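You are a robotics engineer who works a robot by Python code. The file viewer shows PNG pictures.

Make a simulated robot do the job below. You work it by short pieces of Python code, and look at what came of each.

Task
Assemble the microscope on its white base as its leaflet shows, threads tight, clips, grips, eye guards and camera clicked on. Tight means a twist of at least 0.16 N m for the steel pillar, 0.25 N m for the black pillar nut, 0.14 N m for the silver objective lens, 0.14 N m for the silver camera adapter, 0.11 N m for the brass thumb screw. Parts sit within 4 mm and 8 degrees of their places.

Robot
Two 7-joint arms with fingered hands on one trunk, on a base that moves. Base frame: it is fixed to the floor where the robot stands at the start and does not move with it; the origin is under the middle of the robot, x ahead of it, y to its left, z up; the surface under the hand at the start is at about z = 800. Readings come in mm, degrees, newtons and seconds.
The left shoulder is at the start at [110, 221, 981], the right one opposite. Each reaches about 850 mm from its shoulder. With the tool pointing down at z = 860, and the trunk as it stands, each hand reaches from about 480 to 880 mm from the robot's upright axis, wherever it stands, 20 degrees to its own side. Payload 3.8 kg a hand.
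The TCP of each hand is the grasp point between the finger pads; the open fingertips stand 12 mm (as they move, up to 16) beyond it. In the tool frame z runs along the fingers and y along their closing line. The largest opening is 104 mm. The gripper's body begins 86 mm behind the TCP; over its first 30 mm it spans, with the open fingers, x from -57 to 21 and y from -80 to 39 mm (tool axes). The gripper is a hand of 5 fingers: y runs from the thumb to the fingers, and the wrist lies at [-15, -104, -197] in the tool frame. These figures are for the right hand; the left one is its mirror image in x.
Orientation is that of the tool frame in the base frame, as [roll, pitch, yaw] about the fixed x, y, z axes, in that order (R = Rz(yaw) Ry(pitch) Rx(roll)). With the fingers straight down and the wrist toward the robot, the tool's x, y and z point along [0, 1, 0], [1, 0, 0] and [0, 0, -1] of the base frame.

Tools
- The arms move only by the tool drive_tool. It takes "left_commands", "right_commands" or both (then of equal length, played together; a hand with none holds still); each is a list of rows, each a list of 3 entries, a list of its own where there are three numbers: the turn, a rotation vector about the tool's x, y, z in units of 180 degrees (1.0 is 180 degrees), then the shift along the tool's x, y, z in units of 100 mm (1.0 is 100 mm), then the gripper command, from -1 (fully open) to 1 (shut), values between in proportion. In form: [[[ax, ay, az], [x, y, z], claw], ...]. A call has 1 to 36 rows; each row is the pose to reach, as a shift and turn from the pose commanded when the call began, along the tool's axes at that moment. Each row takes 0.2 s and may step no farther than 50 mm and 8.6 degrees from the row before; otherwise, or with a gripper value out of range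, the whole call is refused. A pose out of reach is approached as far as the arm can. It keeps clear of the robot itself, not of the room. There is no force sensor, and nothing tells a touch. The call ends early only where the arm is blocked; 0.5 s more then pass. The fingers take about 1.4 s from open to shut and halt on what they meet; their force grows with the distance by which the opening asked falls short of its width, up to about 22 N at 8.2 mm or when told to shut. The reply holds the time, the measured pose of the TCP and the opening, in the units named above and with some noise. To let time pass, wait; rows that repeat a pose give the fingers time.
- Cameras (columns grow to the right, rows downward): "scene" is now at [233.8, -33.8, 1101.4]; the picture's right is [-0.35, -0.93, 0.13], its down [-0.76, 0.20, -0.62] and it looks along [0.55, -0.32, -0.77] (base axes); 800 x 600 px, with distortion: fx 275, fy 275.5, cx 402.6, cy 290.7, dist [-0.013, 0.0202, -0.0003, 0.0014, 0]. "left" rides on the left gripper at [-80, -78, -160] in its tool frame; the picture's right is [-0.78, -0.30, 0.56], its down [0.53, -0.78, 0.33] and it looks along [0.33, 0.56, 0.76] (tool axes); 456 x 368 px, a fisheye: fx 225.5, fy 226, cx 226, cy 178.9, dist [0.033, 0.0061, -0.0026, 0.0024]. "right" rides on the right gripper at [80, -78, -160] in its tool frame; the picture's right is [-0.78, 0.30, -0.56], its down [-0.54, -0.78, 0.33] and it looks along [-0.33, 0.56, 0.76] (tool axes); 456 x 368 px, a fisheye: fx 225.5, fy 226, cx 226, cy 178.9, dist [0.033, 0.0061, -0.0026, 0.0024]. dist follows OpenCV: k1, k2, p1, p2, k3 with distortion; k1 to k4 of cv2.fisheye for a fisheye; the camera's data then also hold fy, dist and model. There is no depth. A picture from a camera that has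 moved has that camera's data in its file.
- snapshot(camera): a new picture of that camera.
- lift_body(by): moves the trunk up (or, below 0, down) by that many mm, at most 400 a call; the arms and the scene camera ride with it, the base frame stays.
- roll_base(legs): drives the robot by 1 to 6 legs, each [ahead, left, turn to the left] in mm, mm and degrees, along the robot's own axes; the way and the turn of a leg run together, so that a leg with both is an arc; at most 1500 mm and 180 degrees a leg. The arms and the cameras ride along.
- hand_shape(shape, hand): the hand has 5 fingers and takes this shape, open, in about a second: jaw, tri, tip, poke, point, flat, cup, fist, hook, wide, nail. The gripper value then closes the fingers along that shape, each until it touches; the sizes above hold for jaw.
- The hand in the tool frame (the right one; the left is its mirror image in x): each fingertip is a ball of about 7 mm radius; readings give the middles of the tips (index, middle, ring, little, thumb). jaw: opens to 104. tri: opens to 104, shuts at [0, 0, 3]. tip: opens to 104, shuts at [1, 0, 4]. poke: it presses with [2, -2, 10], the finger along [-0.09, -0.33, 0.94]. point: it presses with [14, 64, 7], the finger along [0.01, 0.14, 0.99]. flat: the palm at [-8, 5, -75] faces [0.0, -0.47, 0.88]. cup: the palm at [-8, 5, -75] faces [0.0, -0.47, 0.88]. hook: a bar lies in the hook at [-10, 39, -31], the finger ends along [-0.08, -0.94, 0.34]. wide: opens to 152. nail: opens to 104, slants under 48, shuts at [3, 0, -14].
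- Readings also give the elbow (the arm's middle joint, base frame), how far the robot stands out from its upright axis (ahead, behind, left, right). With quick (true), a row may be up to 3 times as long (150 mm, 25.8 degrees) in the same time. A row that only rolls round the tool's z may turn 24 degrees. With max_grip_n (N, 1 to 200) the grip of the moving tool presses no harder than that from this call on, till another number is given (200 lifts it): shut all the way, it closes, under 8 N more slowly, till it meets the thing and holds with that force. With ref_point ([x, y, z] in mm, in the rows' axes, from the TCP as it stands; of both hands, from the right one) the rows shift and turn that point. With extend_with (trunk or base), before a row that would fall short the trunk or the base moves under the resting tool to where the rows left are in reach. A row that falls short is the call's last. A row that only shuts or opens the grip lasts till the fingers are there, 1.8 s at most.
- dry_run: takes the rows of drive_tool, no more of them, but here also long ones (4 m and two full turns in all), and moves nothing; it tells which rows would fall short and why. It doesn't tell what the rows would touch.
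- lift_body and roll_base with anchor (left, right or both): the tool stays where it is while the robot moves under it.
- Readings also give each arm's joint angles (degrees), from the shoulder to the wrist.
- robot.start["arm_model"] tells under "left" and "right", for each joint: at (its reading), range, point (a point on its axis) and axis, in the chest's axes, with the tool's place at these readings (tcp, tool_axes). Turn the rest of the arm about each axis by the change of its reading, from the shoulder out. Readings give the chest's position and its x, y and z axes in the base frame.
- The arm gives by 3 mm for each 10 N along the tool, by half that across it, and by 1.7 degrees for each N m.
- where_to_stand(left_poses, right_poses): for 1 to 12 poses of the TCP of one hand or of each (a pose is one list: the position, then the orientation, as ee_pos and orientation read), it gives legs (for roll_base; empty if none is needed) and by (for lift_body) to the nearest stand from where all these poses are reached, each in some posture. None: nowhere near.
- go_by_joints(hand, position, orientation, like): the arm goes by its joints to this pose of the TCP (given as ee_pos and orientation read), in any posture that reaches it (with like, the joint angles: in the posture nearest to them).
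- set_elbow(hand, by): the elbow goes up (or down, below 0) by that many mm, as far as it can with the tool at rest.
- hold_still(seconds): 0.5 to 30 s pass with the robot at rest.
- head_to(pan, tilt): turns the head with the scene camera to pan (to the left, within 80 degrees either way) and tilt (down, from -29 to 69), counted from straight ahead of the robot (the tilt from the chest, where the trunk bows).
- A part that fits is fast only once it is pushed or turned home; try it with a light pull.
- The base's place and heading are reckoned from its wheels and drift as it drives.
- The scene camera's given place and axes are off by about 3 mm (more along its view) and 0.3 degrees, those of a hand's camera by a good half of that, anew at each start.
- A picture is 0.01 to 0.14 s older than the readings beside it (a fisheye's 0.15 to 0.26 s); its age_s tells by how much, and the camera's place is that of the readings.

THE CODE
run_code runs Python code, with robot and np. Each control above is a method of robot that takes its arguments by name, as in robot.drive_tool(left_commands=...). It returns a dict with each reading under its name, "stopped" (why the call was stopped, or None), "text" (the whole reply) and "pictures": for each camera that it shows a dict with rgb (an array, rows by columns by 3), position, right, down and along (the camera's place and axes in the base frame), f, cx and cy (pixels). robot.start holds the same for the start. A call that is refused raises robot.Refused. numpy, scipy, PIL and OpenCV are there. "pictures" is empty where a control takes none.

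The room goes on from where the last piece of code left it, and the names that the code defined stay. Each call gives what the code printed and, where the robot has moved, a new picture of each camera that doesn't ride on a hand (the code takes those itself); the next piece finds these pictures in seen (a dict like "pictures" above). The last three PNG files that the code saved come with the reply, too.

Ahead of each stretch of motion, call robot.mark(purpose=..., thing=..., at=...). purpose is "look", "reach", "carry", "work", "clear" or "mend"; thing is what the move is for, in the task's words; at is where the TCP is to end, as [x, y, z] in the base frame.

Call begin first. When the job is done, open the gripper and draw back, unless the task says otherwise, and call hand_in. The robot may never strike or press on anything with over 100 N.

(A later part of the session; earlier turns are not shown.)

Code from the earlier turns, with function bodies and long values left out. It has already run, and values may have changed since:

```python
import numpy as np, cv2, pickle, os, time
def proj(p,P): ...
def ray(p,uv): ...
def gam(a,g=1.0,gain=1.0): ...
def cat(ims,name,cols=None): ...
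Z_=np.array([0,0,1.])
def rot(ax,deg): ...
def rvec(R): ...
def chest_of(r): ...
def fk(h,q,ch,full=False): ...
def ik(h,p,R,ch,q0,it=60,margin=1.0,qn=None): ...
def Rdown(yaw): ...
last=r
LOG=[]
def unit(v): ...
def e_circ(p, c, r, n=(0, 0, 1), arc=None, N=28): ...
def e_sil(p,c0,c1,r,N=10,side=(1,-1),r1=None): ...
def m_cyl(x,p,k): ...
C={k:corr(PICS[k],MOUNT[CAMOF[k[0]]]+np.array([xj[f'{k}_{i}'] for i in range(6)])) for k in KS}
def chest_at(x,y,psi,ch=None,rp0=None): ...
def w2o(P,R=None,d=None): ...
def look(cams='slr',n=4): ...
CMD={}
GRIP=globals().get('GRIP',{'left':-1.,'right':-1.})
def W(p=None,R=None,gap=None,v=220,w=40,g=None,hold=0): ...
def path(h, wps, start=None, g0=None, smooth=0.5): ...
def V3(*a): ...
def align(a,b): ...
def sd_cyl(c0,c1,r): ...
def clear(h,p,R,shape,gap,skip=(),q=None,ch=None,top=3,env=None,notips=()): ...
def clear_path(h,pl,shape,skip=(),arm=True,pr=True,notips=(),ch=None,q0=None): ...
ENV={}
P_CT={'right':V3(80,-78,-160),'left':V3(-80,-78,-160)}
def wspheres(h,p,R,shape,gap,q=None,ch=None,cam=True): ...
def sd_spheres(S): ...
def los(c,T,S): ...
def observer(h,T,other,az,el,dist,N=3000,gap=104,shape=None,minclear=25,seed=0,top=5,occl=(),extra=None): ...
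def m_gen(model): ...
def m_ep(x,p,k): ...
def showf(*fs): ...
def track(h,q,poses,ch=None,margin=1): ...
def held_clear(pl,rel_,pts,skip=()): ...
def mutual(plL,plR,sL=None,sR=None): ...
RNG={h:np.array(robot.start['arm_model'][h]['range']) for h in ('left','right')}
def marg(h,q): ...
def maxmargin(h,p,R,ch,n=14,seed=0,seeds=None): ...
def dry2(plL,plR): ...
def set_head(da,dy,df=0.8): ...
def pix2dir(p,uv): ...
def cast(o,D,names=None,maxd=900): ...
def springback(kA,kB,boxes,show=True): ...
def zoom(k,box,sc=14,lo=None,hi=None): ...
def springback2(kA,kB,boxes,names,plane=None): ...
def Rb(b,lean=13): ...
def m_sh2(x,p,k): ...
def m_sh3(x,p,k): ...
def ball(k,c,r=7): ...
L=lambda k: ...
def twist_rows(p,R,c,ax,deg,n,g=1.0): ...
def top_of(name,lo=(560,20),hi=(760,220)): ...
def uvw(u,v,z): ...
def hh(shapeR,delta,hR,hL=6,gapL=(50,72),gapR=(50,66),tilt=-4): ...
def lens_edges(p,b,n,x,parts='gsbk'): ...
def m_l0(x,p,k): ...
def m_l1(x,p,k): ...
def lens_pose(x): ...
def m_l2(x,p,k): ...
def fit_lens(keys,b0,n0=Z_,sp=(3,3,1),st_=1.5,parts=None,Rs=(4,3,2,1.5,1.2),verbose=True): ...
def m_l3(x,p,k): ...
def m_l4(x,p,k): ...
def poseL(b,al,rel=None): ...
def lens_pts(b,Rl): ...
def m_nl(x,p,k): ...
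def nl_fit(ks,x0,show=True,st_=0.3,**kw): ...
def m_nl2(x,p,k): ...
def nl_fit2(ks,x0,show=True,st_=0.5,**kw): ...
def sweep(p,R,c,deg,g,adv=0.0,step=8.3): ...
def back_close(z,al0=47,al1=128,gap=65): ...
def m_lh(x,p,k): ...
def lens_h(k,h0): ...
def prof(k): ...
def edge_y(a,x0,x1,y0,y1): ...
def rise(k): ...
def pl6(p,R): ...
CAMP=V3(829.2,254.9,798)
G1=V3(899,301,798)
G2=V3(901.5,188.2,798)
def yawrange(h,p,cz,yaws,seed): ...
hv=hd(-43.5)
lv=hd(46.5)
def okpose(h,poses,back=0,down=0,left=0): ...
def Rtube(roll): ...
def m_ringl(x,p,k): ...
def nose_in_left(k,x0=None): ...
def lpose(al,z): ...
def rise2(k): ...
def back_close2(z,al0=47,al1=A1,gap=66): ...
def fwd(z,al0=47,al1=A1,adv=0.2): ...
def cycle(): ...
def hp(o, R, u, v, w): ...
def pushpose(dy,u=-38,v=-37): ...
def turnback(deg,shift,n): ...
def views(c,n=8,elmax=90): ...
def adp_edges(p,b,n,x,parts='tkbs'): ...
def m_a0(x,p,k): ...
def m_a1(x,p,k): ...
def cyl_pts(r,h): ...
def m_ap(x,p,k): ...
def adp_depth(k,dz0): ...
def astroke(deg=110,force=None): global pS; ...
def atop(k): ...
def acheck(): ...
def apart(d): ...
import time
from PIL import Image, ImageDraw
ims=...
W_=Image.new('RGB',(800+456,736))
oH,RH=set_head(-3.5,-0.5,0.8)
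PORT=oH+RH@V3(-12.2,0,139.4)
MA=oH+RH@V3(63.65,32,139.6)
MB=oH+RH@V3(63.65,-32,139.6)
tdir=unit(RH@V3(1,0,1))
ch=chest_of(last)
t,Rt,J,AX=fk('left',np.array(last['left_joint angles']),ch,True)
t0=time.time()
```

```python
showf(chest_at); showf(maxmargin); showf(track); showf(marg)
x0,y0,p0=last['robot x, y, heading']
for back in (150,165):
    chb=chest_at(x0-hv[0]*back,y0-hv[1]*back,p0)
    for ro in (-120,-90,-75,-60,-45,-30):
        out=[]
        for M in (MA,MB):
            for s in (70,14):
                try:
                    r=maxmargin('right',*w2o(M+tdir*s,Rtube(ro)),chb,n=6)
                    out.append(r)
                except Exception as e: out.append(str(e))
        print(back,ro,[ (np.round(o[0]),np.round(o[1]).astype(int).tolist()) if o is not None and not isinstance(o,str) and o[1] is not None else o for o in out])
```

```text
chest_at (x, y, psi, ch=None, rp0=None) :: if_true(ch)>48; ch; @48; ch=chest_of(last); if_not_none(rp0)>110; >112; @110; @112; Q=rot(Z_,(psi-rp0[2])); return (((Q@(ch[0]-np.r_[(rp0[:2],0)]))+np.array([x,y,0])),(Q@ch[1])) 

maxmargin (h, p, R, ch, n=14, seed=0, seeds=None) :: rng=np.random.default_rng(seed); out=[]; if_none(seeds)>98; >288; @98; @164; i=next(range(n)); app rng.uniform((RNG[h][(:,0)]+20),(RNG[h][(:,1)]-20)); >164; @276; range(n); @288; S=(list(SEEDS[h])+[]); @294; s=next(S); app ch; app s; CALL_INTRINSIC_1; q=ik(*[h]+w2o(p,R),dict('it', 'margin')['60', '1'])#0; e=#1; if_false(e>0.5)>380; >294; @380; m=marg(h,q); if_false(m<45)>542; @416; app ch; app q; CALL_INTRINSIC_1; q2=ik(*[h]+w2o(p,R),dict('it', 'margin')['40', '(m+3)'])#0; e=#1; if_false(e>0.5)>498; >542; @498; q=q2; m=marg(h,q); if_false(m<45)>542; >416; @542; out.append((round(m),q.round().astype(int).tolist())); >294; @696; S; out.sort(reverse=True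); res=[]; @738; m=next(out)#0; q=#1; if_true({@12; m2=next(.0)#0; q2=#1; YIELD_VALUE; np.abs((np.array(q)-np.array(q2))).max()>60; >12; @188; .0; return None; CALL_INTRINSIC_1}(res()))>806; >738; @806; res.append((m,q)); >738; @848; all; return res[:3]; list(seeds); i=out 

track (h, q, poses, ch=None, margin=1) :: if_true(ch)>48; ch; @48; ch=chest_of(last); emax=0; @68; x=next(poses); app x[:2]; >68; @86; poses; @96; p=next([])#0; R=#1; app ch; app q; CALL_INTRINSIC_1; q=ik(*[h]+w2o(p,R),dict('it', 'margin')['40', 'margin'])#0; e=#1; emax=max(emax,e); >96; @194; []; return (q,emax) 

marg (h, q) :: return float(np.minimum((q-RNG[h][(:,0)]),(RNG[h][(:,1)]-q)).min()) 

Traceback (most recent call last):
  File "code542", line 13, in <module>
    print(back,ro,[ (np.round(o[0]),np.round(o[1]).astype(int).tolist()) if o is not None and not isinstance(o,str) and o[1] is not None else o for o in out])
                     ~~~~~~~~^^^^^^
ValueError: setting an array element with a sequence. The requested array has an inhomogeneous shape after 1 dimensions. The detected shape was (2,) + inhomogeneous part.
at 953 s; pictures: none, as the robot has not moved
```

```python
print(RNG)
for back in (150,165):
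    chb=chest_at(x0-hv[0]*back,y0-hv[1]*back,p0)
    for ro in (-120,-90,-60,-45,-30):
        print(back,ro)
        for nm,M,s in (('a',MA,70),('a',MA,14),('b',MB,70),('b',MB,14)):
            print('   ',nm,s,maxmargin('right',*w2o(M+tdir*s,Rtube(ro)),chb,n=4)[:2])
```

```text
{'left': array([[ -66.,  170.],
       [ -23.,  147.],
       [-147.,  147.],
       [   2.,  144.],
       [-164.,  164.],
       [-115.,  115.],
       [-172.,  172.]]), 'right': array([[ -66.,  170.],
       [ -23.,  147.],
       [-147.,  147.],
       [   2.,  144.],
       [-164.,  164.],
       [-115.,  115.],
       [-172.,  172.]])}
150 -120
    a 70 [(22, [105, -1, -91, 104, 69, -64, -17]), (18, [84, -3, -77, 104, -125, 80, 154])]
    a 14 [(23, [100, 0, -94, 99, 66, -59, -21]), (20, [86, 0, -84, 99, -124, 70, 152])]
    b 70 [(10, [105, -13, -91, 88, -110, 63, 160]), (10, [104, -13, -90, 89, 70, -63, -20])]
    b 14 [(11, [98, -12, -93, 83, -113, 59, 155]), (11, [92, -12, -88, 83, 61, -64, -28])]
150 -90
    a 70 [(24, [101, 1, -93, 113, 42, -69, 23]), (22, [117, -1, -102, 113, -132, 58, -145])]
    a 14 [(26, [78, 3, -85, 108, 29, -71, 6]), (22, [112, -1, -108, 108, -138, 53, -146])]
    b 70 [(12, [104, -11, -95, 99, -135, 64, -156]), (12, [96, -11, -90, 99, 40, -69, 18])]
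    b 14 [(14, [79, -9, -85, 94, 29, -69, 5]), (13, [103, -10, -101, 94, -138, 56, -155])]
150 -60
    a 70 [(20, [94, -3, -95, 115, 20, -86, 54]), (15, [119, -8, -106, 115, -146, 76, -106])]
    a 14 [(23, [65, 0, -85, 110, 0, -81, 31]), (13, [120, -10, -116, 110, -150, 68, -99])]
    b 70 [(8, [69, -15, -84, 101, 2, -87, 31]), (7, [104, -16, -99, 101, -152, 79, -120])]
    b 14 [(11, [67, -12, -86, 96, 0, -79, 32]), (7, [105, -16, -107, 96, -154, 71, -114])]
150 -45
    a 70 [(16, [91, -7, -97, 113, 13, -96, 66]), (11, [40, -11, -75, 113, 153, 90, -159])]
    a 14 [(20, [69, -3, -91, 109, -6, -89, 50]), (13, [36, -8, -72, 109, 151, 79, -159])]
    b 70 [(5, [65, -18, -85, 98, -9, -93, 43]), (1, [111, -22, -104, 98, -150, 86, -99])]
    b 14 [(8, [62, -15, -87, 93, -12, -85, 45]), (5, [52, -16, -81, 93, 159, 82, -144])]
150 -30
    a 70 [(12, [60, -11, -87, 110, -20, -103, 52]), (10, [53, -12, -84, 110, 154, 101, -133])]
    a 14 [(16, [73, -7, -95, 105, -8, -98, 68]), (14, [48, -8, -82, 105, 150, 90, -133])]
    b 70 [(1, [70, -22, -90, 94, -11, -101, 61]), (1, [64, -22, -88, 94, 163, 99, -124])]
    b 14 [(4, [72, -19, -95, 89, -8, -94, 68]), (4, [60, -19, -88, 89, 160, 91, -122])]
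165 -120
    a 70 [(23, [107, 0, -93, 102, 71, -60, -18]), (20, [84, -3, -76, 102, -125, 79, 152])]
    a 14 [(24, [93, 1, -89, 96, 62, -63, -27]), (23, [86, 0, -84, 96, -123, 69, 149])]
    b 70 [(10, [105, -13, -91, 86, -108, 61, 158]), (10, [97, -13, -86, 86, 65, -67, -25])]
    b 14 [(11, [99, -12, -94, 81, -111, 57, 152]), (11, [92, -12, -89, 81, 63, -63, -30])]
165 -90
    a 70 [(25, [96, 2, -90, 111, 40, -69, 18]), (22, [118, -1, -103, 111, -132, 55, -146])]
    a 14 [(27, [79, 4, -85, 106, 30, -68, 5]), (23, [112, 0, -108, 106, -138, 50, -147])]
    b 70 [(13, [96, -10, -90, 97, 40, -67, 16]), (12, [107, -11, -97, 97, -133, 60, -156])]
    b 14 [(14, [80, -9, -85, 92, 30, -67, 4]), (13, [103, -10, -102, 92, -137, 54, -157])]
165 -60
    a 70 [(21, [96, -2, -96, 114, 21, -83, 55]), (16, [119, -7, -107, 114, -147, 73, -106])]
    a 14 [(24, [66, 1, -84, 109, 1, -79, 31]), (13, [120, -10, -116, 109, -151, 66, -100])]
    b 70 [(9, [70, -14, -83, 99, 3, -85, 31]), (7, [109, -16, -102, 99, -149, 75, -117])]
    b 14 [(12, [68, -11, -85, 94, 1, -76, 32]), (7, [106, -16, -109, 94, -153, 68, -113])]
165 -45
    a 70 [(17, [93, -6, -97, 112, 14, -93, 67]), (11, [119, -12, -108, 112, -148, 84, -91])]
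    a 14 [(21, [73, -2, -92, 107, -3, -87, 54]), (10, [40, -7, -72, 107, 154, 79, -156])]
    b 70 [(6, [66, -17, -85, 97, -9, -91, 43]), (4, [101, -19, -101, 97, -158, 87, -107])]
    b 14 [(9, [63, -14, -86, 92, -11, -82, 45]), (5, [51, -16, -79, 92, 159, 79, -146])]
165 -30
    a 70 [(13, [61, -10, -85, 108, -19, -101, 52]), (10, [53, -11, -82, 108, 154, 98, -134])]
    a 14 [(17, [71, -6, -94, 103, -10, -95, 66]), (15, [46, -8, -79, 103, 149, 87, -135])]
    b 70 [(2, [62, -21, -86, 92, -18, -97, 54]), (1, [64, -21, -87, 92, 163, 97, -124])]
    b 14 [(5, [59, -18, -86, 87, -21, -89, 57]), (4, [60, -18, -87, 87, 160, 89, -123])]
at 953 s; pictures: none, as the robot has not moved
```

```python
def onz(k,uv,z=798):
    p=C[k]; v=ray(p,np.array(uv,float)); v=np.ravel(v)
    return p['position']+v*(z-p['position'][2])/v[2]
rp=np.array([x0,y0,0])
def rl(P): d=P-rp; return np.round([d@hv,d@lv,P[2]])
for k,uvs in (('l350',[(388,2),(370,80),(352,140),(340,175),(320,192),(215,205)]),('s350',[(352,420),(325,460),(630,598),(195,328)])):
    for uv in uvs: print(k,uv,rl(onz(k,uv)))
Image.fromarray(gam(C['l350']['rgb'],0.7).astype(np.uint8)).resize((1368,1104),Image.BICUBIC).save('a.png')
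```

```text
l350 (388, 2) [-446.  269.  798.]
l350 (370, 80) [-89. 252. 798.]
l350 (352, 140) [ 84. 247. 798.]
l350 (340, 175) [167. 246. 798.]
l350 (320, 192) [215. 218. 798.]
l350 (215, 205) [334. -22. 798.]
s350 (352, 420) [189. 188. 798.]
s350 (325, 460) [109. 201. 798.]
s350 (630, 598) [ 140. -288.  798.]
s350 (195, 328) [229. 666. 798.]
at 953 s; pictures: a.png
```

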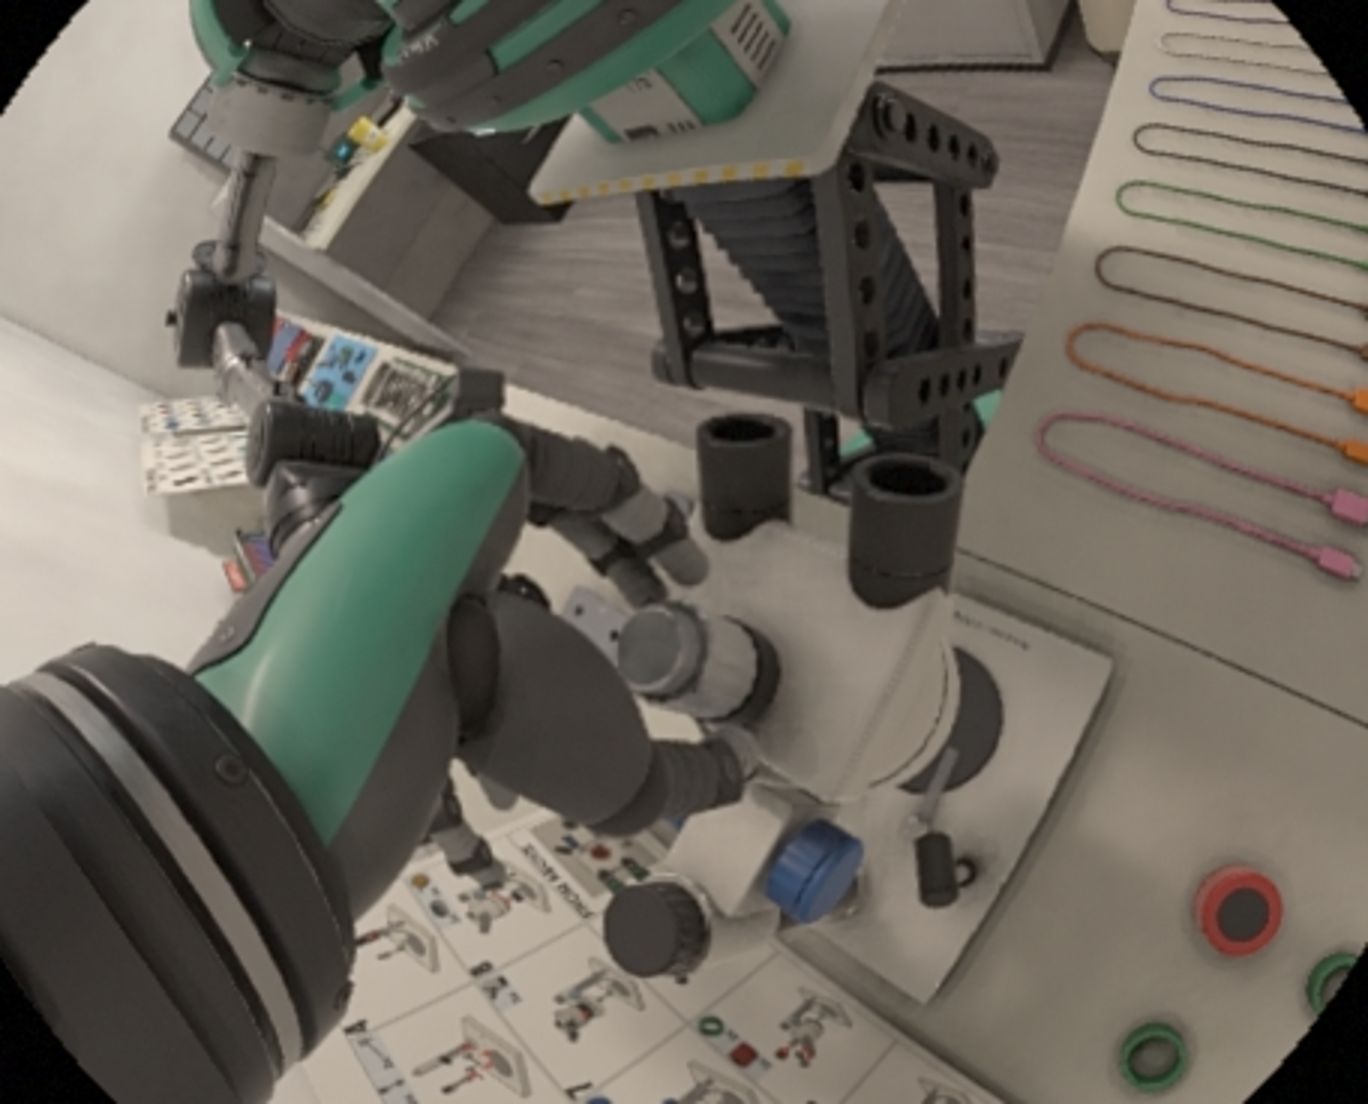

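```python
prev=None
for r in LOG:
    if isinstance(r,dict) and 'robot x, y, heading' in r:
        s=tuple(np.round(r['robot x, y, heading']))
        if s!=prev: print(r['t'],s,r['stands out'],np.round(r['chest position']))
        prev=s
print(x0-hv[0]*160,y0-hv[1]*160)
```

```text
4.0 (np.float64(-4.0), np.float64(-2.0), np.float64(0.0)) [547.0, 360.0, 507.0, 477.0] [   9.   -1. 1162.]
6.2 (np.float64(159.0), np.float64(141.0), np.float64(-8.0)) [547.0, 368.0, 508.0, 476.0] [ 166.  138. 1162.]
98.8 (np.float64(158.0), np.float64(141.0), np.float64(-8.0)) [704.0, 368.0, 478.0, 347.0] [ 162.  134. 1162.]
110.5 (np.float64(159.0), np.float64(141.0), np.float64(-8.0)) [706.0, 368.0, 480.0, 346.0] [ 164.  137. 1162.]
229.4 (np.float64(264.0), np.float64(157.0), np.float64(-44.0)) [492.0, 389.0, 535.0, 516.0] [ 250.  168. 1254.]
544.2 (np.float64(264.0), np.float64(156.0), np.float64(-44.0)) [362.0, 389.0, 532.0, 356.0] [ 240.  178. 1374.]
545.3 (np.float64(264.0), np.float64(157.0), np.float64(-44.0)) [362.0, 389.0, 532.0, 356.0] [ 241.  178. 1374.]
148.44010063803398 266.7367321110006
at 953 s; pictures: none, as the robot has not moved
```

```python
for uv in [(292,23),(353,22),(366,17),(335,130),(282,150),(175,73)]: print(uv,rl(onz('l350',uv,0)),rl(onz('l350',uv,300)))
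T=rp+hv*(-400)+lv*320+Z_*300
cand=[]
for k,p in C.items():
    if k=='tmp': continue
    try:
        d=unit(T-p['position'])
        if d@p['along']>0.45:
            uv=np.ravel(proj(p,T[None]))
            H,Wd=p['rgb'].shape[:2]
            if 10<uv[0]<Wd-10 and 10<uv[1]<H-10: cand.append((k,rl(p['position']).tolist(),np.round(uv).tolist()))
    except Exception as e: pass
print(len(cand)); print(cand[:60])
```

```text
(292, 23) [-1490.  -778.     0.] [-1058.  -506.   300.]
(353, 22) [-1451.  -164.     0.] [-1028.   -40.   300.]
(366, 17) [-1527.   -59.     0.] [-1086.    40.   300.]
(335, 130) [-356.  -66.    0.] [-196.   35.  300.]
(282, 150) [-140. -366.    0.] [ -32. -193.  300.]
(175, 73) [ -893. -2269.     0.] [ -604. -1639.   300.]
102
[('l0', [94.0, 86.0, 1275.0], [273.0, 349.0]), ('l1', [95.0, 88.0, 1425.0], [283.0, 340.0]), ('r4', [160.0, -4.0, 1166.0], [19.0, 113.0]), ('r5', [159.0, -4.0, 1182.0], [20.0, 115.0]), ('r6', [448.0, 121.0, 1176.0], [115.0, 76.0]), ('r7', [446.0, 122.0, 1172.0], [117.0, 76.0]), ('r8', [446.0, 121.0, 1159.0], [116.0, 74.0]), ('r9', [445.0, 120.0, 1158.0], [116.0, 74.0]), ('r22', [227.0, -161.0, 1009.0], [141.0, 68.0]), ('r23', [225.0, -156.0, 1011.0], [141.0, 68.0]), ('r65', [482.0, 185.0, 1045.0], [130.0, 169.0]), ('r66', [482.0, 185.0, 1044.0], [129.0, 169.0]), ('r67', [483.0, 185.0, 1047.0], [130.0, 168.0]), ('r68', [483.0, 186.0, 1047.0], [130.0, 168.0]), ('r69', [477.0, 32.0, 922.0], [235.0, 120.0]), ('r70', [477.0, 32.0, 921.0], [235.0, 120.0]), ('r71', [477.0, 32.0, 921.0], [235.0, 120.0]), ('r76', [476.0, 32.0, 922.0], [235.0, 120.0]), ('r78', [476.0, 32.0, 922.0], [235.0, 120.0]), ('r80', [476.0, 32.0, 921.0], [235.0, 120.0]), ('r81', [509.0, -220.0, 1012.0], [307.0, 97.0]), ('l97', [496.0, 442.0, 968.0], [249.0, 149.0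]), ('l98', [495.0, 442.0, 967.0], [250.0, 149.0]), ('l99', [495.0, 442.0, 967.0], [250.0, 149.0]), ('l100', [495.0, 441.0, 968.0], [250.0, 149.0]), ('r101', [449.0, -106.0, 1093.0], [144.0, 62.0]), ('r103', [451.0, -108.0, 1095.0], [147.0, 63.0]), ('l104', [402.0, 134.0, 1306.0], [28.0, 244.0]), ('r104', [452.0, -108.0, 1094.0], [147.0, 63.0]), ('l105', [402.0, 133.0, 1307.0], [27.0, 243.0]), ('r105', [452.0, -108.0, 1094.0], [147.0, 63.0]), ('r106', [452.0, -108.0, 1095.0], [147.0, 63.0]), ('r107', [451.0, -108.0, 1095.0], [147.0, 63.0]), ('r108', [451.0, -108.0, 1095.0], [147.0, 63.0]), ('r109', [452.0, -108.0, 1094.0], [147.0, 63.0]), ('r111', [452.0, -306.0, 1042.0], [54.0, 35.0]), ('r112', [454.0, -303.0, 1003.0], [54.0, 28.0]), ('r113', [454.0, -306.0, 1028.0], [53.0, 33.0]), ('l120', [531.0, 310.0, 1194.0], [263.0, 121.0]), ('l121', [530.0, 314.0, 1191.0], [262.0, 121.0]), ('l122', [529.0, 313.0, 1187.0], [262.0, 120.0]), ('l123', [529.0, 313.0, 1185.0], [261.0, 120.0]), ('l124', [529.0, 313.0, 1185.0], [261.0, 120.0]), ('l144', [505.0, 463.0, 1037.0], [96.0, 100.0]), ('r144', [473.0, -0.0, 1037.0], [345.0, 106.0]), ('l145', [507.0, 440.0, 1035.0], [93.0, 99.0]), ('r145', [475.0, 21.0, 1033.0], [352.0, 103.0]), ('l146', [508.0, 437.0, 1034.0], [92.0, 99.0]), ('r146', [474.0, 24.0, 1034.0], [352.0, 102.0]), ('l147', [508.0, 436.0, 1034.0], [93.0, 99.0]), ('r147', [475.0, 24.0, 1033.0], [353.0, 102.0]), ('l148', [508.0, 434.0, 1035.0], [92.0, 99.0]), ('r148', [475.0, 26.0, 1033.0], [353.0, 102.0]), ('l149', [508.0, 431.0, 1034.0], [92.0, 98.0]), ('r149', [475.0, 29.0, 1033.0], [353.0, 101.0]), ('l150', [508.0, 428.0, 1034.0], [91.0, 98.0]), ('r150', [476.0, 33.0, 1033.0], [354.0, 101.0]), ('l151', [508.0, 427.0, 1034.0], [91.0, 98.0]), ('r151', [476.0, 35.0, 1033.0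], [354.0, 101.0]), ('l152', [507.0, 426.0, 1034.0], [90.0, 98.0])]
at 953 s; pictures: none, as the robot has not moved
```

```python
ks=['r4','r22','r81','r111','l0','r69']
ims=[Image.fromarray(gam(C[k]['rgb'],0.6).astype(np.uint8)).resize((684,552),Image.BICUBIC) for k in ks]
cat(ims,'a.png',3)
print([c for c in cand[60:] if c[1][1]<0])
```

```text
[('r188', [311.0, -1.0, 1074.0], [406.0, 304.0]), ('r190', [311.0, -4.0, 1073.0], [406.0, 304.0]), ('r197', [407.0, -15.0, 984.0], [304.0, 58.0]), ('r198', [408.0, -15.0, 984.0], [304.0, 58.0]), ('r199', [408.0, -15.0, 984.0], [304.0, 58.0]), ('r268', [409.0, -1.0, 994.0], [319.0, 67.0]), ('r270', [409.0, -1.0, 994.0], [319.0, 67.0]), ('r285', [266.0, -272.0, 1014.0], [88.0, 40.0]), ('r286', [269.0, -270.0, 975.0], [90.0, 33.0])]
at 953 s; pictures: none, as the robot has not moved
```

View a.png

```text
The path a.png is not an absolute path, it should start with `/`. Maybe you meant /a.png?
```

```python
showf(cat)
Wd=Image.new('RGB',(684*3,552*2))
for i,im in enumerate(ims): Wd.paste(im,((i%3)*684,(i//3)*552))
Wd.save('b.png')
```

```text
cat (ims, name, cols=None) :: @16; i=next(ims); if_false(isinstance(i,Image.Image))>88; >130; @88; @130; app Image.fromarray(i); >16; @136; i; i=[]; if_true(cols)>182; cols; @182; cols=len(ims); w={@10; i=next(.0); YIELD_VALUE; i.width; >10; @46; .0; return None; CALL_INTRINSIC_1}(ims()); h={@10; i=next(.0); YIELD_VALUE; i.height; >10; @46; .0; return None; CALL_INTRINSIC_1}(ims()); rows=(((len(ims)+cols)-1)//cols); o=Image.new('RGB',((w*cols),(h*rows))); @376; k=next(enumerate(ims))#0; i=#1; o.paste(i,(((k%cols)*w),((k//cols)*h))); >376; @450; enumerate(ims); o.save(name); return o; max
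at 953 s; pictures: none, as the robot has not moved
```

```python
cat(ims[:4],'c.png',2)
import os; print(os.getcwd(), os.path.getsize('c.png'), os.path.getsize('b.png'))
```

```text
/workdir/runs/start0 1435962 2139698
at 953 s; pictures: c.png
```

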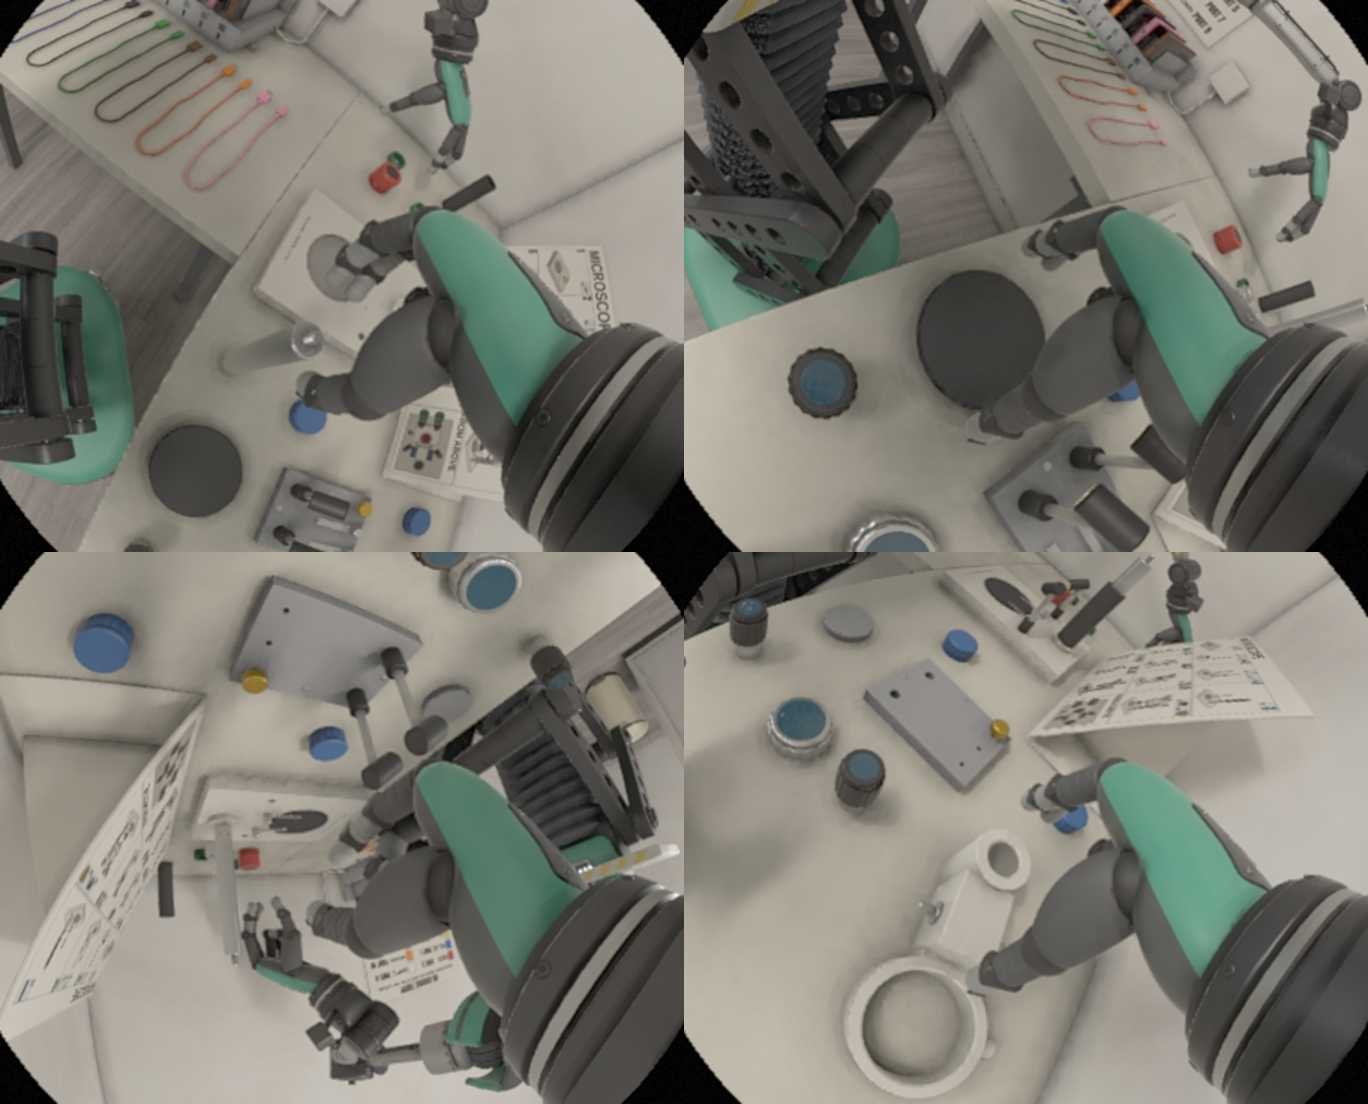

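```python
for uv in [(120,199),(10,109)]: print('leg',uv,rl(onz('r4',uv,0)))
rd=C['r4']['read']['robot x, y, heading']; print(rd)
for z in (150,250):
  for uv in [(50,177),(72,190),(84,215),(88,255),(86,290),(75,312),(52,321),(15,312)]:
    P=onz('r4',uv,z); print(z,uv,np.round(rot(Z_,-rd[2])@(P-V3(rd[0],rd[1],0))))
```

```text
leg (120, 199) [162. 346.   0.]
leg (10, 109) [-655.  418.    0.]
[158.7, 141.1, -7.8]
150 (50, 177) [ 98. 297. 150.]
150 (72, 190) [196. 234. 150.]
150 (84, 215) [241. 122. 150.]
150 (88, 255) [235. -46. 150.]
150 (86, 290) [ 200. -186.  150.]
150 (75, 312) [ 134. -267.  150.]
150 (52, 321) [  31. -289.  150.]
150 (15, 312) [-113. -235.  150.]
250 (50, 177) [111. 262. 250.]
250 (72, 190) [199. 205. 250.]
250 (84, 215) [240. 103. 250.]
250 (88, 255) [235. -48. 250.]
250 (86, 290) [ 203. -175.  250.]
250 (75, 312) [ 143. -248.  250.]
250 (52, 321) [  51. -267.  250.]
250 (15, 312) [ -79. -219.  250.]
at 953 s; pictures: none, as the robot has not moved
```

```python
showf(pl6)
def okpose2(h,poses,stand,down=0):
    x,y,psi=stand; xx,yy,pp=last['robot x, y, heading']; Q=rot(Z_,pp-psi)
    ps=[(Q@(p-V3(x,y,0))+V3(xx,yy,0),Q@R) for p,R in poses]
    return okpose(h,ps,0,down)[0]
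EP1=V3(320.5,-111.7,798); EP2=V3(426.1,-256.9,798)
print(CAMP,G1,G2)
for back,dp in ((150,12),(170,12),(150,20)):
    s=(x0-hv[0]*back,y0-hv[1]*back,p0+dp)
    r={}
    r['R']=[ro for ro in (-120,-90,-60,-45,-30,-15,0) if okpose2('right',[(MA+tdir*70,Rtube(ro)),(MA+tdir*14,Rtube(ro)),(MB+tdir*70,Rtube(ro)),(MB+tdir*14,Rtube(ro))],s)]
    r['L']=[ro for ro in (45,90,120,150,180,210) if okpose2('left',[(MA+tdir*80,Rtube(ro)),(MA+tdir*30,Rtube(ro)),(MB+tdir*80,Rtube(ro)),(MB+tdir*30,Rtube(ro))],s)]
    r['ep1']=[y for y in (-120,-90,-60,-30,0) if okpose2('right',[(EP1+Z_*35,Rdown(y))],s)]
    r['ep2']=[y for y in (-120,-90,-60,-30,0) if okpose2('right',[(EP2+Z_*35,Rdown(y))],s)]
    r['cam']=[y for y in (-120,-90,-60,-30,0,30) if okpose2('left',[(V3(829.2,254.9,825),Rdown(y))],s)]
    r['g1']=[y for y in (-120,-90,-60,-30,0,30) if okpose2('left',[(V3(899,301,810),Rdown(y))],s)]
    r['g2']=[y for y in (-120,-90,-60,-30,0,30) if okpose2('left',[(V3(901.5,188.2,810),Rdown(y))],s)]
    print(back,dp,r)
```

```text
pl6 (p, R) :: p2=w2o(p,R)#0; R2=#1; @42; v=next(p2); app float(v); >42; @74; p2; @162; v=next(Rot.from_matrix(R2).as_euler('xyz',degrees=True)); app float(v); >162; @194; Rot.from_matrix(R2).as_euler('xyz',degrees=True); return ([]+[]) 

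[829.2 254.9 798. ] [899. 301. 798.] [901.5 188.2 798. ]
150 12 {'R': [-120, -90, -60, -45, -30], 'L': [90, 120, 150, 180, 210], 'ep1': [-120, -90, -60, -30, 0], 'ep2': [-90, -60, -30, 0], 'cam': [], 'g1': [], 'g2': []}
170 12 {'R': [-120, -90, -60, -45], 'L': [90, 120, 150, 180, 210], 'ep1': [-120, -90, -60, -30, 0], 'ep2': [-90, -60, -30, 0], 'cam': [], 'g1': [], 'g2': []}
150 20 {'R': [-120, -90, -60, -45, -30], 'L': [90, 120, 150, 180, 210], 'ep1': [-120, -90, -60, -30, 0], 'ep2': [-120, -90, -60, -30, 0], 'cam': [], 'g1': [], 'g2': []}
at 953 s; pictures: scene
```

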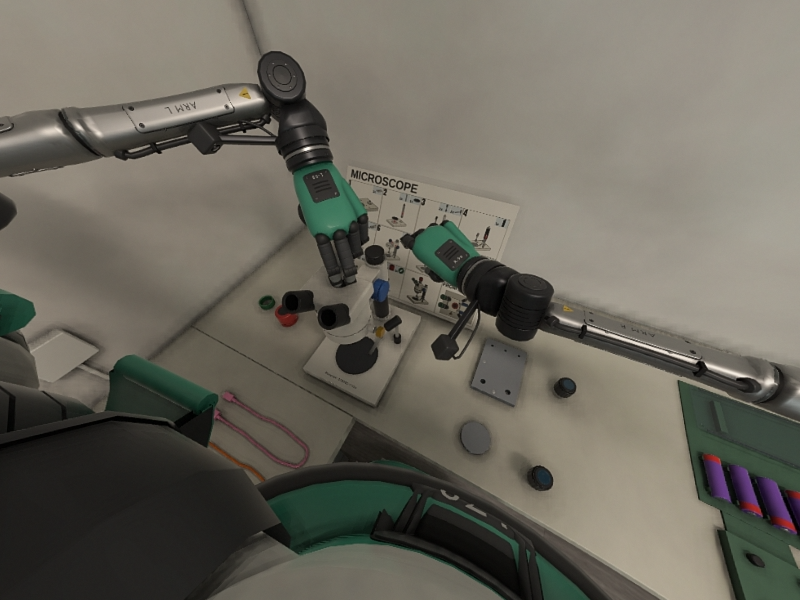

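```python
def chs(s,down=0):
    c=chest_at(*s); return (c[0]-Z_*down,c[1])
def ikm(h,p,R,c):
    r=maxmargin(h,*w2o(p,R),c,n=3)
    return r[0][0] if r else None
for back,dp in ((150,0),(150,12)):
  s=(x0-hv[0]*back,y0-hv[1]*back,p0+dp)
  for down in (0,60,100,140):
    c=chs(s,down)
    print(back,dp,down,{nm:[(y,ikm('left',P,Rdown(y),c)) for y in (-90,-60,-30,0,30)] for nm,P in (('cam',CAMP+Z_*27),('g1',G1+Z_*12),('g2',G2+Z_*12))})
```

```text
150 0 0 {'cam': [(-90, 48), (-60, 70), (-30, 59), (0, 57), (30, 45)], 'g1': [(-90, None), (-60, 40), (-30, 60), (0, 66), (30, 48)], 'g2': [(-90, None), (-60, 29), (-30, 51), (0, 52), (30, 37)]}
150 0 60 {'cam': [(-90, 50), (-60, 62), (-30, 52), (0, 49), (30, 40)], 'g1': [(-90, None), (-60, 53), (-30, 70), (0, 64), (30, 48)], 'g2': [(-90, None), (-60, 46), (-30, 62), (0, 56), (30, 46)]}
150 0 100 {'cam': [(-90, 52), (-60, 59), (-30, 48), (0, 46), (30, 36)], 'g1': [(-90, 25), (-60, 59), (-30, 68), (0, 60), (30, 44)], 'g2': [(-90, None), (-60, 52), (-30, 67), (0, 52), (30, 43)]}
150 0 140 {'cam': [(-90, 51), (-60, 56), (-30, 45), (0, 43), (30, 33)], 'g1': [(-90, 34), (-60, 60), (-30, 64), (0, 56), (30, 41)], 'g2': [(-90, 19), (-60, 57), (-30, 65), (0, 48), (30, 39)]}
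150 12 0 {'cam': [(-90, 27), (-60, 58), (-30, 71), (0, 57), (30, 46)], 'g1': [(-90, None), (-60, None), (-30, 44), (0, 50), (30, 38)], 'g2': [(-90, None), (-60, None), (-30, 20), (0, 23), (30, None)]}
150 12 60 {'cam': [(-90, 44), (-60, 67), (-30, 63), (0, 51), (30, 40)], 'g1': [(-90, None), (-60, 32), (-30, 56), (0, 61), (30, 47)], 'g2': [(-90, None), (-60, None), (-30, 41), (0, 42), (30, None)]}
150 12 100 {'cam': [(-90, 49), (-60, 67), (-30, 59), (0, 47), (30, 38)], 'g1': [(-90, None), (-60, 41), (-30, 61), (0, 58), (30, 47)], 'g2': [(-90, None), (-60, 23), (-30, 48), (0, 49), (30, 29)]}
150 12 140 {'cam': [(-90, 48), (-60, 63), (-30, 56), (0, 48), (30, 37)], 'g1': [(-90, None), (-60, 46), (-30, 65), (0, 53), (30, 44)], 'g2': [(-90, None), (-60, 33), (-30, 53), (0, 51), (30, 36)]}
at 953 s; pictures: none, as the robot has not moved
```

```python
for nm,P,sk in (('cam',CAMP+Z_*27,'cam'),('g1',G1+Z_*12,'g1'),('g2',G2+Z_*12,'g2')):
    print(nm)
    for y in range(-150,61,15):
        print('  ',y,clear('left',P,Rdown(y),'tri',60,skip=(sk,'desk')))
```

```text
cam
   -150 [(20.8, 'g1', 'tipT'), (57.8, 'g2', 'little'), (75.8, 'base', 'middle')]
   -135 [(22.0, 'g1', 'tipT'), (51.8, 'g2', 'little'), (72.3, 'wall', 'wrist')]
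   -120 [(27.3, 'g1', 'tipT'), (48.4, 'g2', 'little'), (73.5, 'wall', 'wrist')]
   -105 [(35.4, 'g1', 'tipT'), (48.3, 'g2', 'little'), (81.7, 'wall', 'wrist')]
   -90 [(43.4, 'g2', 'tipM'), (44.8, 'g1', 'tipT'), (89.2, 'base', 'index')]
   -75 [(35.1, 'g2', 'middle'), (49.6, 'g1', 'little'), (96.2, 'base', 'index')]
   -60 [(30.5, 'g2', 'middle'), (44.2, 'g1', 'little'), (98.7, 'head', 'cam')]
   -45 [(30.8, 'g2', 'middle'), (41.1, 'g1', 'little'), (70.6, 'head', 'cam')]
   -30 [(34.6, 'g2', 'tipI'), (40.5, 'g1', 'tipM'), (50.3, 'arm', 'cam')]
   -15 [(31.3, 'g1', 'tipM'), (33.1, 'arm', 'cam'), (34.0, 'head', 'cam')]
   0 [(23.1, 'g1', 'tipM'), (30.7, 'arm', 'cam'), (31.6, 'head', 'cam')]
   15 [(18.6, 'g1', 'tipM'), (36.1, 'gripL', 'cam'), (43.2, 'head', 'cam')]
   30 [(18.9, 'g1', 'tipM'), (35.9, 'head', 'wrist'), (48.2, 'arm', 'wrist')]
   45 [(20.5, 'g1', 'tipI'), (28.9, 'head', 'wrist'), (41.0, 'arm', 'wrist')]
   60 [(22.2, 'g1', 'tipI'), (29.1, 'head', 'wrist'), (42.1, 'gripL', 'wrist')]
g1
   -150 [(-4.5, 'wall', 'wrist'), (2.4, 'cam', 'middle'), (48.8, 'g2', 'little')]
   -135 [(-10.5, 'wall', 'wrist'), (9.6, 'cam', 'middle'), (52.3, 'g2', 'middle')]
   -120 [(-9.3, 'wall', 'wrist'), (14.8, 'cam', 'index'), (43.6, 'g2', 'middle')]
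   -105 [(-1.0, 'wall', 'wrist'), (20.8, 'cam', 'index'), (38.9, 'g2', 'middle')]
   -90 [(13.7, 'wall', 'wrist'), (28.5, 'cam', 'index'), (39.5, 'g2', 'middle')]
   -75 [(33.9, 'wall', 'wrist'), (37.6, 'cam', 'index'), (45.2, 'g2', 'index')]
   -60 [(47.3, 'cam', 'index'), (47.6, 'g2', 'index'), (58.2, 'wall', 'wrist')]
   -45 [(50.8, 'cam', 'thumb'), (53.8, 'g2', 'index'), (75.1, 'wall', 'little')]
   -30 [(40.6, 'cam', 'thumb'), (62.5, 'g2', 'index'), (72.0, 'wall', 'little')]
   -15 [(30.5, 'cam', 'thumb'), (72.3, 'g2', 'index'), (72.5, 'wall', 'little')]
   0 [(21.3, 'cam', 'thumb'), (76.5, 'wall', 'little'), (82.2, 'g2', 'index')]
   15 [(14.5, 'cam', 'thumb'), (74.7, 'wall', 'middle'), (82.1, 'g2', 'thumb')]
   30 [(11.4, 'cam', 'thumb'), (71.6, 'g2', 'thumb'), (72.4, 'wall', 'middle')]
   45 [(13.2, 'cam', 'thumb'), (61.6, 'g2', 'thumb'), (73.8, 'wall', 'middle')]
   60 [(19.4, 'cam', 'thumb'), (53.1, 'g2', 'thumb'), (78.6, 'wall', 'middle')]
g2
   -150 [(43.5, 'leaflet', 'little'), (51.8, 'cam', 'index'), (68.8, 'wall', 'wrist')]
   -135 [(40.1, 'leaflet', 'little'), (61.5, 'cam', 'index'), (61.6, 'g1', 'thumb')]
   -120 [(42.3, 'leaflet', 'little'), (53.1, 'g1', 'thumb'), (63.1, 'cam', 'thumb')]
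   -105 [(37.9, 'leaflet', 'middle'), (47.2, 'g1', 'thumb'), (53.1, 'cam', 'thumb')]
   -90 [(31.0, 'leaflet', 'middle'), (43.1, 'cam', 'thumb'), (45.0, 'g1', 'thumb')]
   -75 [(28.3, 'leaflet', 'middle'), (34.5, 'cam', 'thumb'), (46.9, 'g1', 'thumb')]
   -60 [(28.4, 'cam', 'thumb'), (32.1, 'leaflet', 'middle'), (52.6, 'g1', 'thumb')]
   -45 [(26.0, 'cam', 'thumb'), (34.2, 'leaflet', 'tipI'), (60.9, 'g1', 'thumb')]
   -30 [(28.0, 'cam', 'thumb'), (39.1, 'leaflet', 'tipI'), (52.9, 'gripL', 'cam')]
   -15 [(33.9, 'cam', 'thumb'), (41.9, 'gripL', 'cam'), (47.1, 'leaflet', 'tipI')]
   0 [(42.0, 'gripL', 'cam'), (42.6, 'cam', 'thumb'), (52.6, 'g1', 'little')]
   15 [(37.6, 'cam', 'little'), (48.5, 'g1', 'little'), (60.3, 'head', 'wrist')]
   30 [(32.7, 'cam', 'little'), (46.7, 'gripL', 'wrist'), (48.8, 'g1', 'little')]
   45 [(28.4, 'cam', 'little'), (41.9, 'gripL', 'wrist'), (45.9, 'leaflet', 'cam')]
   60 [(23.1, 'cam', 'little'), (30.0, 'leaflet', 'cam'), (43.6, 'g1', 'middle')]
at 953 s; pictures: none, as the robot has not moved
```

```python
BACK=155
sB=(x0-hv[0]*BACK,y0-hv[1]*BACK,p0); chb=chs(sB)
qa=np.array([66,1,-84,109,1,-79,31.]); RT=Rtube(-60)
qa,e=ik('right',*w2o(MA+tdir*45,RT),chb,qa); qb,e2=ik('right',*w2o(MB+tdir*45,RT),chb,qa); print(qa.round(),e,qb.round(),e2)
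oth=np.vstack([wspheres('right',MA+tdir*45,RT,'tri',33,q=qa,ch=chb),wspheres('right',MB+tdir*45,RT,'tri',50,q=qb,ch=chb)])
showf(los)
print(clear('right',MA+tdir*14,RT,'tri',50,q=qa,ch=chb),clear('right',MB+tdir*14,RT,'tri',50,q=qb,ch=chb))
_last=last; last=dict(last); last['chest position']=list(chb[0])
try:
    print(chest_of(last)[0],chb[0])
    resL=observer('left',(MA+MB)/2+tdir*6,oth,(15,50),(5,40),(150,210),N=6000,gap=60,minclear=25,top=8)
finally: last=_last
```

```text
[ 67.  -1. -84. 113.   1. -85.  31.] 0.009726777175880682 [ 68. -13. -84.  99.   1. -83.  31.] 0.06319697671798649
los (c, T, S) :: d=(T-c); t=np.clip((((S[(:,:3)]-c)@d)/(d@d)),0,1); return float((np.linalg.norm(((c+(t[(:,None)]*d))-S[(:,:3)]),axis=1)-S[(:,3)]).min()) 

[(12.1, 'head', 'tipM'), (43.8, 'adp', 'tipM'), (102.7, 'arm', 'tipT')] [(12.0, 'head', 'tipM'), (63.4, 'adp', 'tipM'), (92.8, 'arm', 'tipT')]
[ 136.87  276.49 1264.1 ] [ 136.87  276.49 1264.1 ]
0 3.99 [ 685.   74. 1120.] z [-0.04 -0.89 -0.46] y [-0.86 -0.2   0.47] uv [304.  79.] az el d [ 43.   8. 151.] (25.4, 'adp', 'index')
1 4.3 [ 696.   53. 1107.] z [-0.37 -0.74 -0.56] y [-0.69 -0.18  0.7 ] uv [354.  84.] az el d [ 26.  10. 170.] (31.8, 'adp', 'index')
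2 4.35 [ 701.   98. 1142.] z [ 0.12 -0.95 -0.3 ] y [-0.92 -0.21  0.32] uv [287.  65.] az el d [ 46.   6. 169.] (31.6, 'adp', 'tipI')
3 4.39 [ 666.   52. 1156.] z [-0.45 -0.85 -0.28] y [-0.71  0.16  0.68] uv [369.  81.] az el d [ 20.   6. 153.] (38.7, 'adp', 'thumb')
4 4.39 [ 709.   58. 1102.] z [-0.2  -0.76 -0.61] y [-0.74 -0.29  0.61] uv [342.  66.] az el d [ 32.  12. 167.] (25.9, 'adp', 'index')
5 4.4 [ 696.   58. 1139.] z [-0.47 -0.83 -0.31] y [-0.44 -0.08  0.89] uv [406. 126.] az el d [ 30.   6. 157.] (36.8, 'other', 'arm')
6 4.4 [ 687.   42. 1099.] z [-0.51 -0.67 -0.53] y [-0.46 -0.3   0.83] uv [395. 121.] az el d [ 25.  11. 155.] (28.9, 'other', 'arm')
7 4.47 [ 736.   62. 1070.] z [-0.12 -0.68 -0.73] y [-0.65 -0.5   0.57] uv [341.  38.] az el d [ 33.  12. 167.] (28.6, 'adp', 'index')
at 953 s; pictures: none, as the robot has not moved
```

```python
Pn=CAMP+Z_*110; Rn=Rdown(-80)
ex=lambda p,R: np.linalg.norm(p-Pn)/120+np.degrees(np.linalg.norm(rvec(R@Rn.T)))/35
_last=last; last=dict(last); last['chest position']=list(chb[0])
try:
    resL=observer('left',(MA+MB)/2+tdir*6,oth,(20,50),(8,35),(160,230),N=12000,gap=60,minclear=30,top=8,extra=ex)
finally: last=_last
```

```text
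0 8.06 [770. 166. 993.] z [-0.26 -0.32 -0.91] y [ 0.01 -0.95  0.33] uv [383.  51.] az el d [ 47.  17. 190.] (35.8, 'gripL', 'tipI')
1 8.21 [747. 194. 969.] z [-0.37 -0.04 -0.93] y [ 0.03 -1.    0.03] uv [374.  40.] az el d [ 43.  22. 179.] (35.4, 'arm', 'tipI')
2 8.22 [ 771.  158. 1009.] z [-0.12 -0.24 -0.96] y [-0.05 -0.97  0.25] uv [382.  47.] az el d [ 47.  26. 172.] (30.7, 'gripL', 'tipI')
3 8.29 [ 770.  111. 1028.] z [-0.28 -0.49 -0.83] y [-0.43 -0.71  0.56] uv [348.  52.] az el d [ 36.  11. 212.] (30.7, 'nut', 'tipM')
4 8.36 [ 745.   90. 1075.] z [-0.03 -0.74 -0.67] y [-0.49 -0.58  0.66] uv [348.  56.] az el d [ 47.   9. 162.] (30.7, 'adp', 'index')
5 8.36 [741. 219. 951.] z [-0.59 -0.06 -0.8 ] y [-0.05 -0.99  0.11] uv [345.  41.] az el d [ 42.  10. 229.] (43.0, 'arm', 'tipI')
6 8.39 [ 762.  181. 1001.] z [-0.2  -0.17 -0.96] y [ 0.06 -0.98  0.16] uv [380.  58.] az el d [ 49.  28. 178.] (40.9, 'head', 'index')
7 8.39 [736. 206. 971.] z [-0.54 -0.27 -0.8 ] y [ 0.05 -0.96  0.29] uv [342.  67.] az el d [ 50.  11. 225.] (34.0, 'arm', 'tipI')
at 953 s; pictures: none, as the robot has not moved
```

```python
T=(MA+MB)/2+tdir*6
RO=resL[7][2]
best=[]
for az in (40,45,50):
  for el in (12,16,20):
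    for d in (180,195,210):
        c=T+d*V3(np.cos(np.radians(el))*np.cos(np.radians(az)),np.cos(np.radians(el))*np.sin(np.radians(az)),np.sin(np.radians(el)))
        v0=unit(T-(resL[7][1]+RO@P_CT['left'])); R=align(v0,unit(T-c))@RO
        p=c-R@P_CT['left']
        cl=clear('left',p,R,'tri',60,env=dict(ENV,other=sd_spheres(oth)))
        best.append((az,el,d,p.round(),cl[:2],R,p))
for b in best: print(b[:5])
```

```text
(40, 12, 180, array([707., 160., 962.]), [(-8.3, 'head', 'tipI'), (-5.1, 'arm', 'tipI')])
(40, 12, 195, array([718., 170., 965.]), [(-4.2, 'arm', 'tipI'), (0.6, 'head', 'tipI')])
(40, 12, 210, array([730., 179., 968.]), [(10.1, 'arm', 'tipI'), (14.4, 'head', 'tipI')])
(40, 16, 180, array([713., 166., 967.]), [(-7.4, 'arm', 'tipI'), (-4.5, 'head', 'tipI')])
(40, 16, 195, array([724., 175., 971.]), [(3.0, 'arm', 'tipI'), (6.9, 'head', 'tipI')])
(40, 16, 210, array([735., 185., 975.]), [(17.6, 'arm', 'tipI'), (20.9, 'head', 'tipI')])
(40, 20, 180, array([718., 171., 973.]), [(-3.6, 'arm', 'tipI'), (-0.4, 'head', 'tipI')])
(40, 20, 195, array([729., 181., 978.]), [(10.5, 'arm', 'tipI'), (13.3, 'head', 'tipI')])
(40, 20, 210, array([740., 190., 983.]), [(25.2, 'arm', 'tipI'), (27.1, 'head', 'tipI')])
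(45, 12, 180, array([708., 167., 963.]), [(-8.6, 'arm', 'tipI'), (-4.8, 'head', 'tipI')])
(45, 12, 195, array([719., 178., 966.]), [(1.7, 'arm', 'tipI'), (6.2, 'head', 'tipI')])
(45, 12, 210, array([729., 188., 970.]), [(16.1, 'arm', 'tipI'), (20.3, 'head', 'tipI')])
(45, 16, 180, array([714., 173., 969.]), [(-5.2, 'arm', 'tipI'), (-1.0, 'head', 'tipI')])
(45, 16, 195, array([724., 183., 973.]), [(8.9, 'arm', 'tipI'), (12.6, 'head', 'tipI')])
(45, 16, 210, array([734., 193., 977.]), [(23.5, 'arm', 'tipI'), (26.7, 'head', 'tipI')])
(45, 20, 180, array([719., 178., 974.]), [(2.0, 'arm', 'tipI'), (5.3, 'head', 'tipI')])
(45, 20, 195, array([729., 188., 979.]), [(16.4, 'arm', 'tipI'), (18.9, 'head', 'tipI')])
(45, 20, 210, array([739., 198., 984.]), [(31.0, 'arm', 'tipI'), (32.7, 'head', 'tipI')])
(50, 12, 180, array([709., 174., 964.]), [(-6.3, 'arm', 'tipI'), (-1.1, 'head', 'tipI')])
(50, 12, 195, array([719., 185., 968.]), [(7.8, 'arm', 'tipI'), (12.2, 'head', 'tipI')])
(50, 12, 210, array([728., 197., 971.]), [(22.2, 'arm', 'tipI'), (26.3, 'head', 'tipI')])
(50, 16, 180, array([714., 180., 970.]), [(0.7, 'arm', 'tipI'), (4.8, 'head', 'tipI')])
(50, 16, 195, array([723., 191., 974.]), [(15.0, 'arm', 'tipI'), (18.6, 'head', 'tipI')])
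(50, 16, 210, array([733., 202., 978.]), [(29.6, 'arm', 'tipI'), (32.5, 'head', 'tipI')])
(50, 20, 180, array([719., 186., 976.]), [(8.0, 'arm', 'tipI'), (11.2, 'head', 'tipI')])
(50, 20, 195, array([728., 196., 981.]), [(22.4, 'arm', 'tipI'), (24.7, 'head', 'tipI')])
(50, 20, 210, array([737., 207., 986.]), [(37.0, 'arm', 'tipI'), (38.4, 'head', 'tipI')])
at 953 s; pictures: none, as the robot has not moved
```

```python
bb=[b for b in best if b[:3]==(45,20,210)][0]; POL,ROL=bb[6],bb[5]
pl0,Rl0=CMD['left']; pr0,Rr0=CMD['right']
print(pl0,GRIP,pr0)
from scipy.spatial.transform import Rotation as Rot, Slerp
def slerp(Ra,Rb,t): return Slerp([0,1],Rot.from_matrix([Ra,Rb]))(t).as_matrix()
plL=path('left',[W(pl0+Z_*42,v=110),W(V3(735,175,1128),slerp(Rl0,ROL,0.55),v=200,w=42),W(POL+V3(8,8,45),ROL,w=42),W(POL,ROL,v=150)])
RP2=Rdown(-12)
plR=path('right',[W(V3(590,-110,1020),slerp(Rr0,RP2,0.4),g=-1),W(EP2+Z_*115,RP2,gap=58),W(EP2+Z_*78,RP2,v=130)],g0=-1)
clear_path('left',plL,'tri'); clear_path('right',plR,'tri'); mutual(plL,plR,'tri','tri'); dry2(plL,plR)
print(clear('right',pr0,Rr0,'tri',104))
q,e=track('left',np.array(last['left_joint angles']),plL); print(q.round(),e); q2,e=ik('left',*w2o(POL,ROL),chb,q); print(q2.round(),e)
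print(clear('left',POL,ROL,'tri',44,q=q),clear('left',POL,ROL,'tri',44,q=q2,ch=chb))
q,e=track('right',np.array(last['right_joint angles']),plR); print(q.round(),e)
```

```text
[ 665.68  107.31 1090.74] {'left': 0.15384615384615385, 'right': 0.11538461538461542} [ 685.59  -40.55 1038.22]
left clear [(5.7, 'adp', 'tipM', 1), (15.5, 'head', 'tipM', 0), (35.2, 'arm', 'tipI', 15), (49.8, 'gripL', 'middle', 15), (74.5, 'lampL', 'tipM', 15)] ik 0.0 rows 16
right clear [(25.2, 'ep2', 'tipM', 12), (39.2, 'nut', 'tipI', 0), (53.4, 'arm', 'tipI', 0), (54.1, 'pillar', 'tipI', 0), (65.0, 'desk', 'tipM', 12)] ik 0.0 rows 13
mutual (66.3, 0, (np.int64(50), np.int64(0)))
dry2: every row is in reach
[(36.4, 'nut', 'tipI'), (50.2, 'pillar', 'tipI'), (52.3, 'arm', 'tipI')]
[  84.   98. -104.  101.  -35.   65.  116.] 0.045555162561135704
[  85.   67. -102.   64.  -28.   72.  115.] 0.010462551593346248
[(35.2, 'arm', 'tipI'), (37.6, 'head', 'tipI'), (49.8, 'gripL', 'middle')] [(35.2, 'arm', 'tipI'), (37.6, 'head', 'tipI'), (49.8, 'gripL', 'middle')]
[  78.   70. -109.  122.   39.  -35.   45.] 0.013148371947860732
at 953 s; pictures: scene
```

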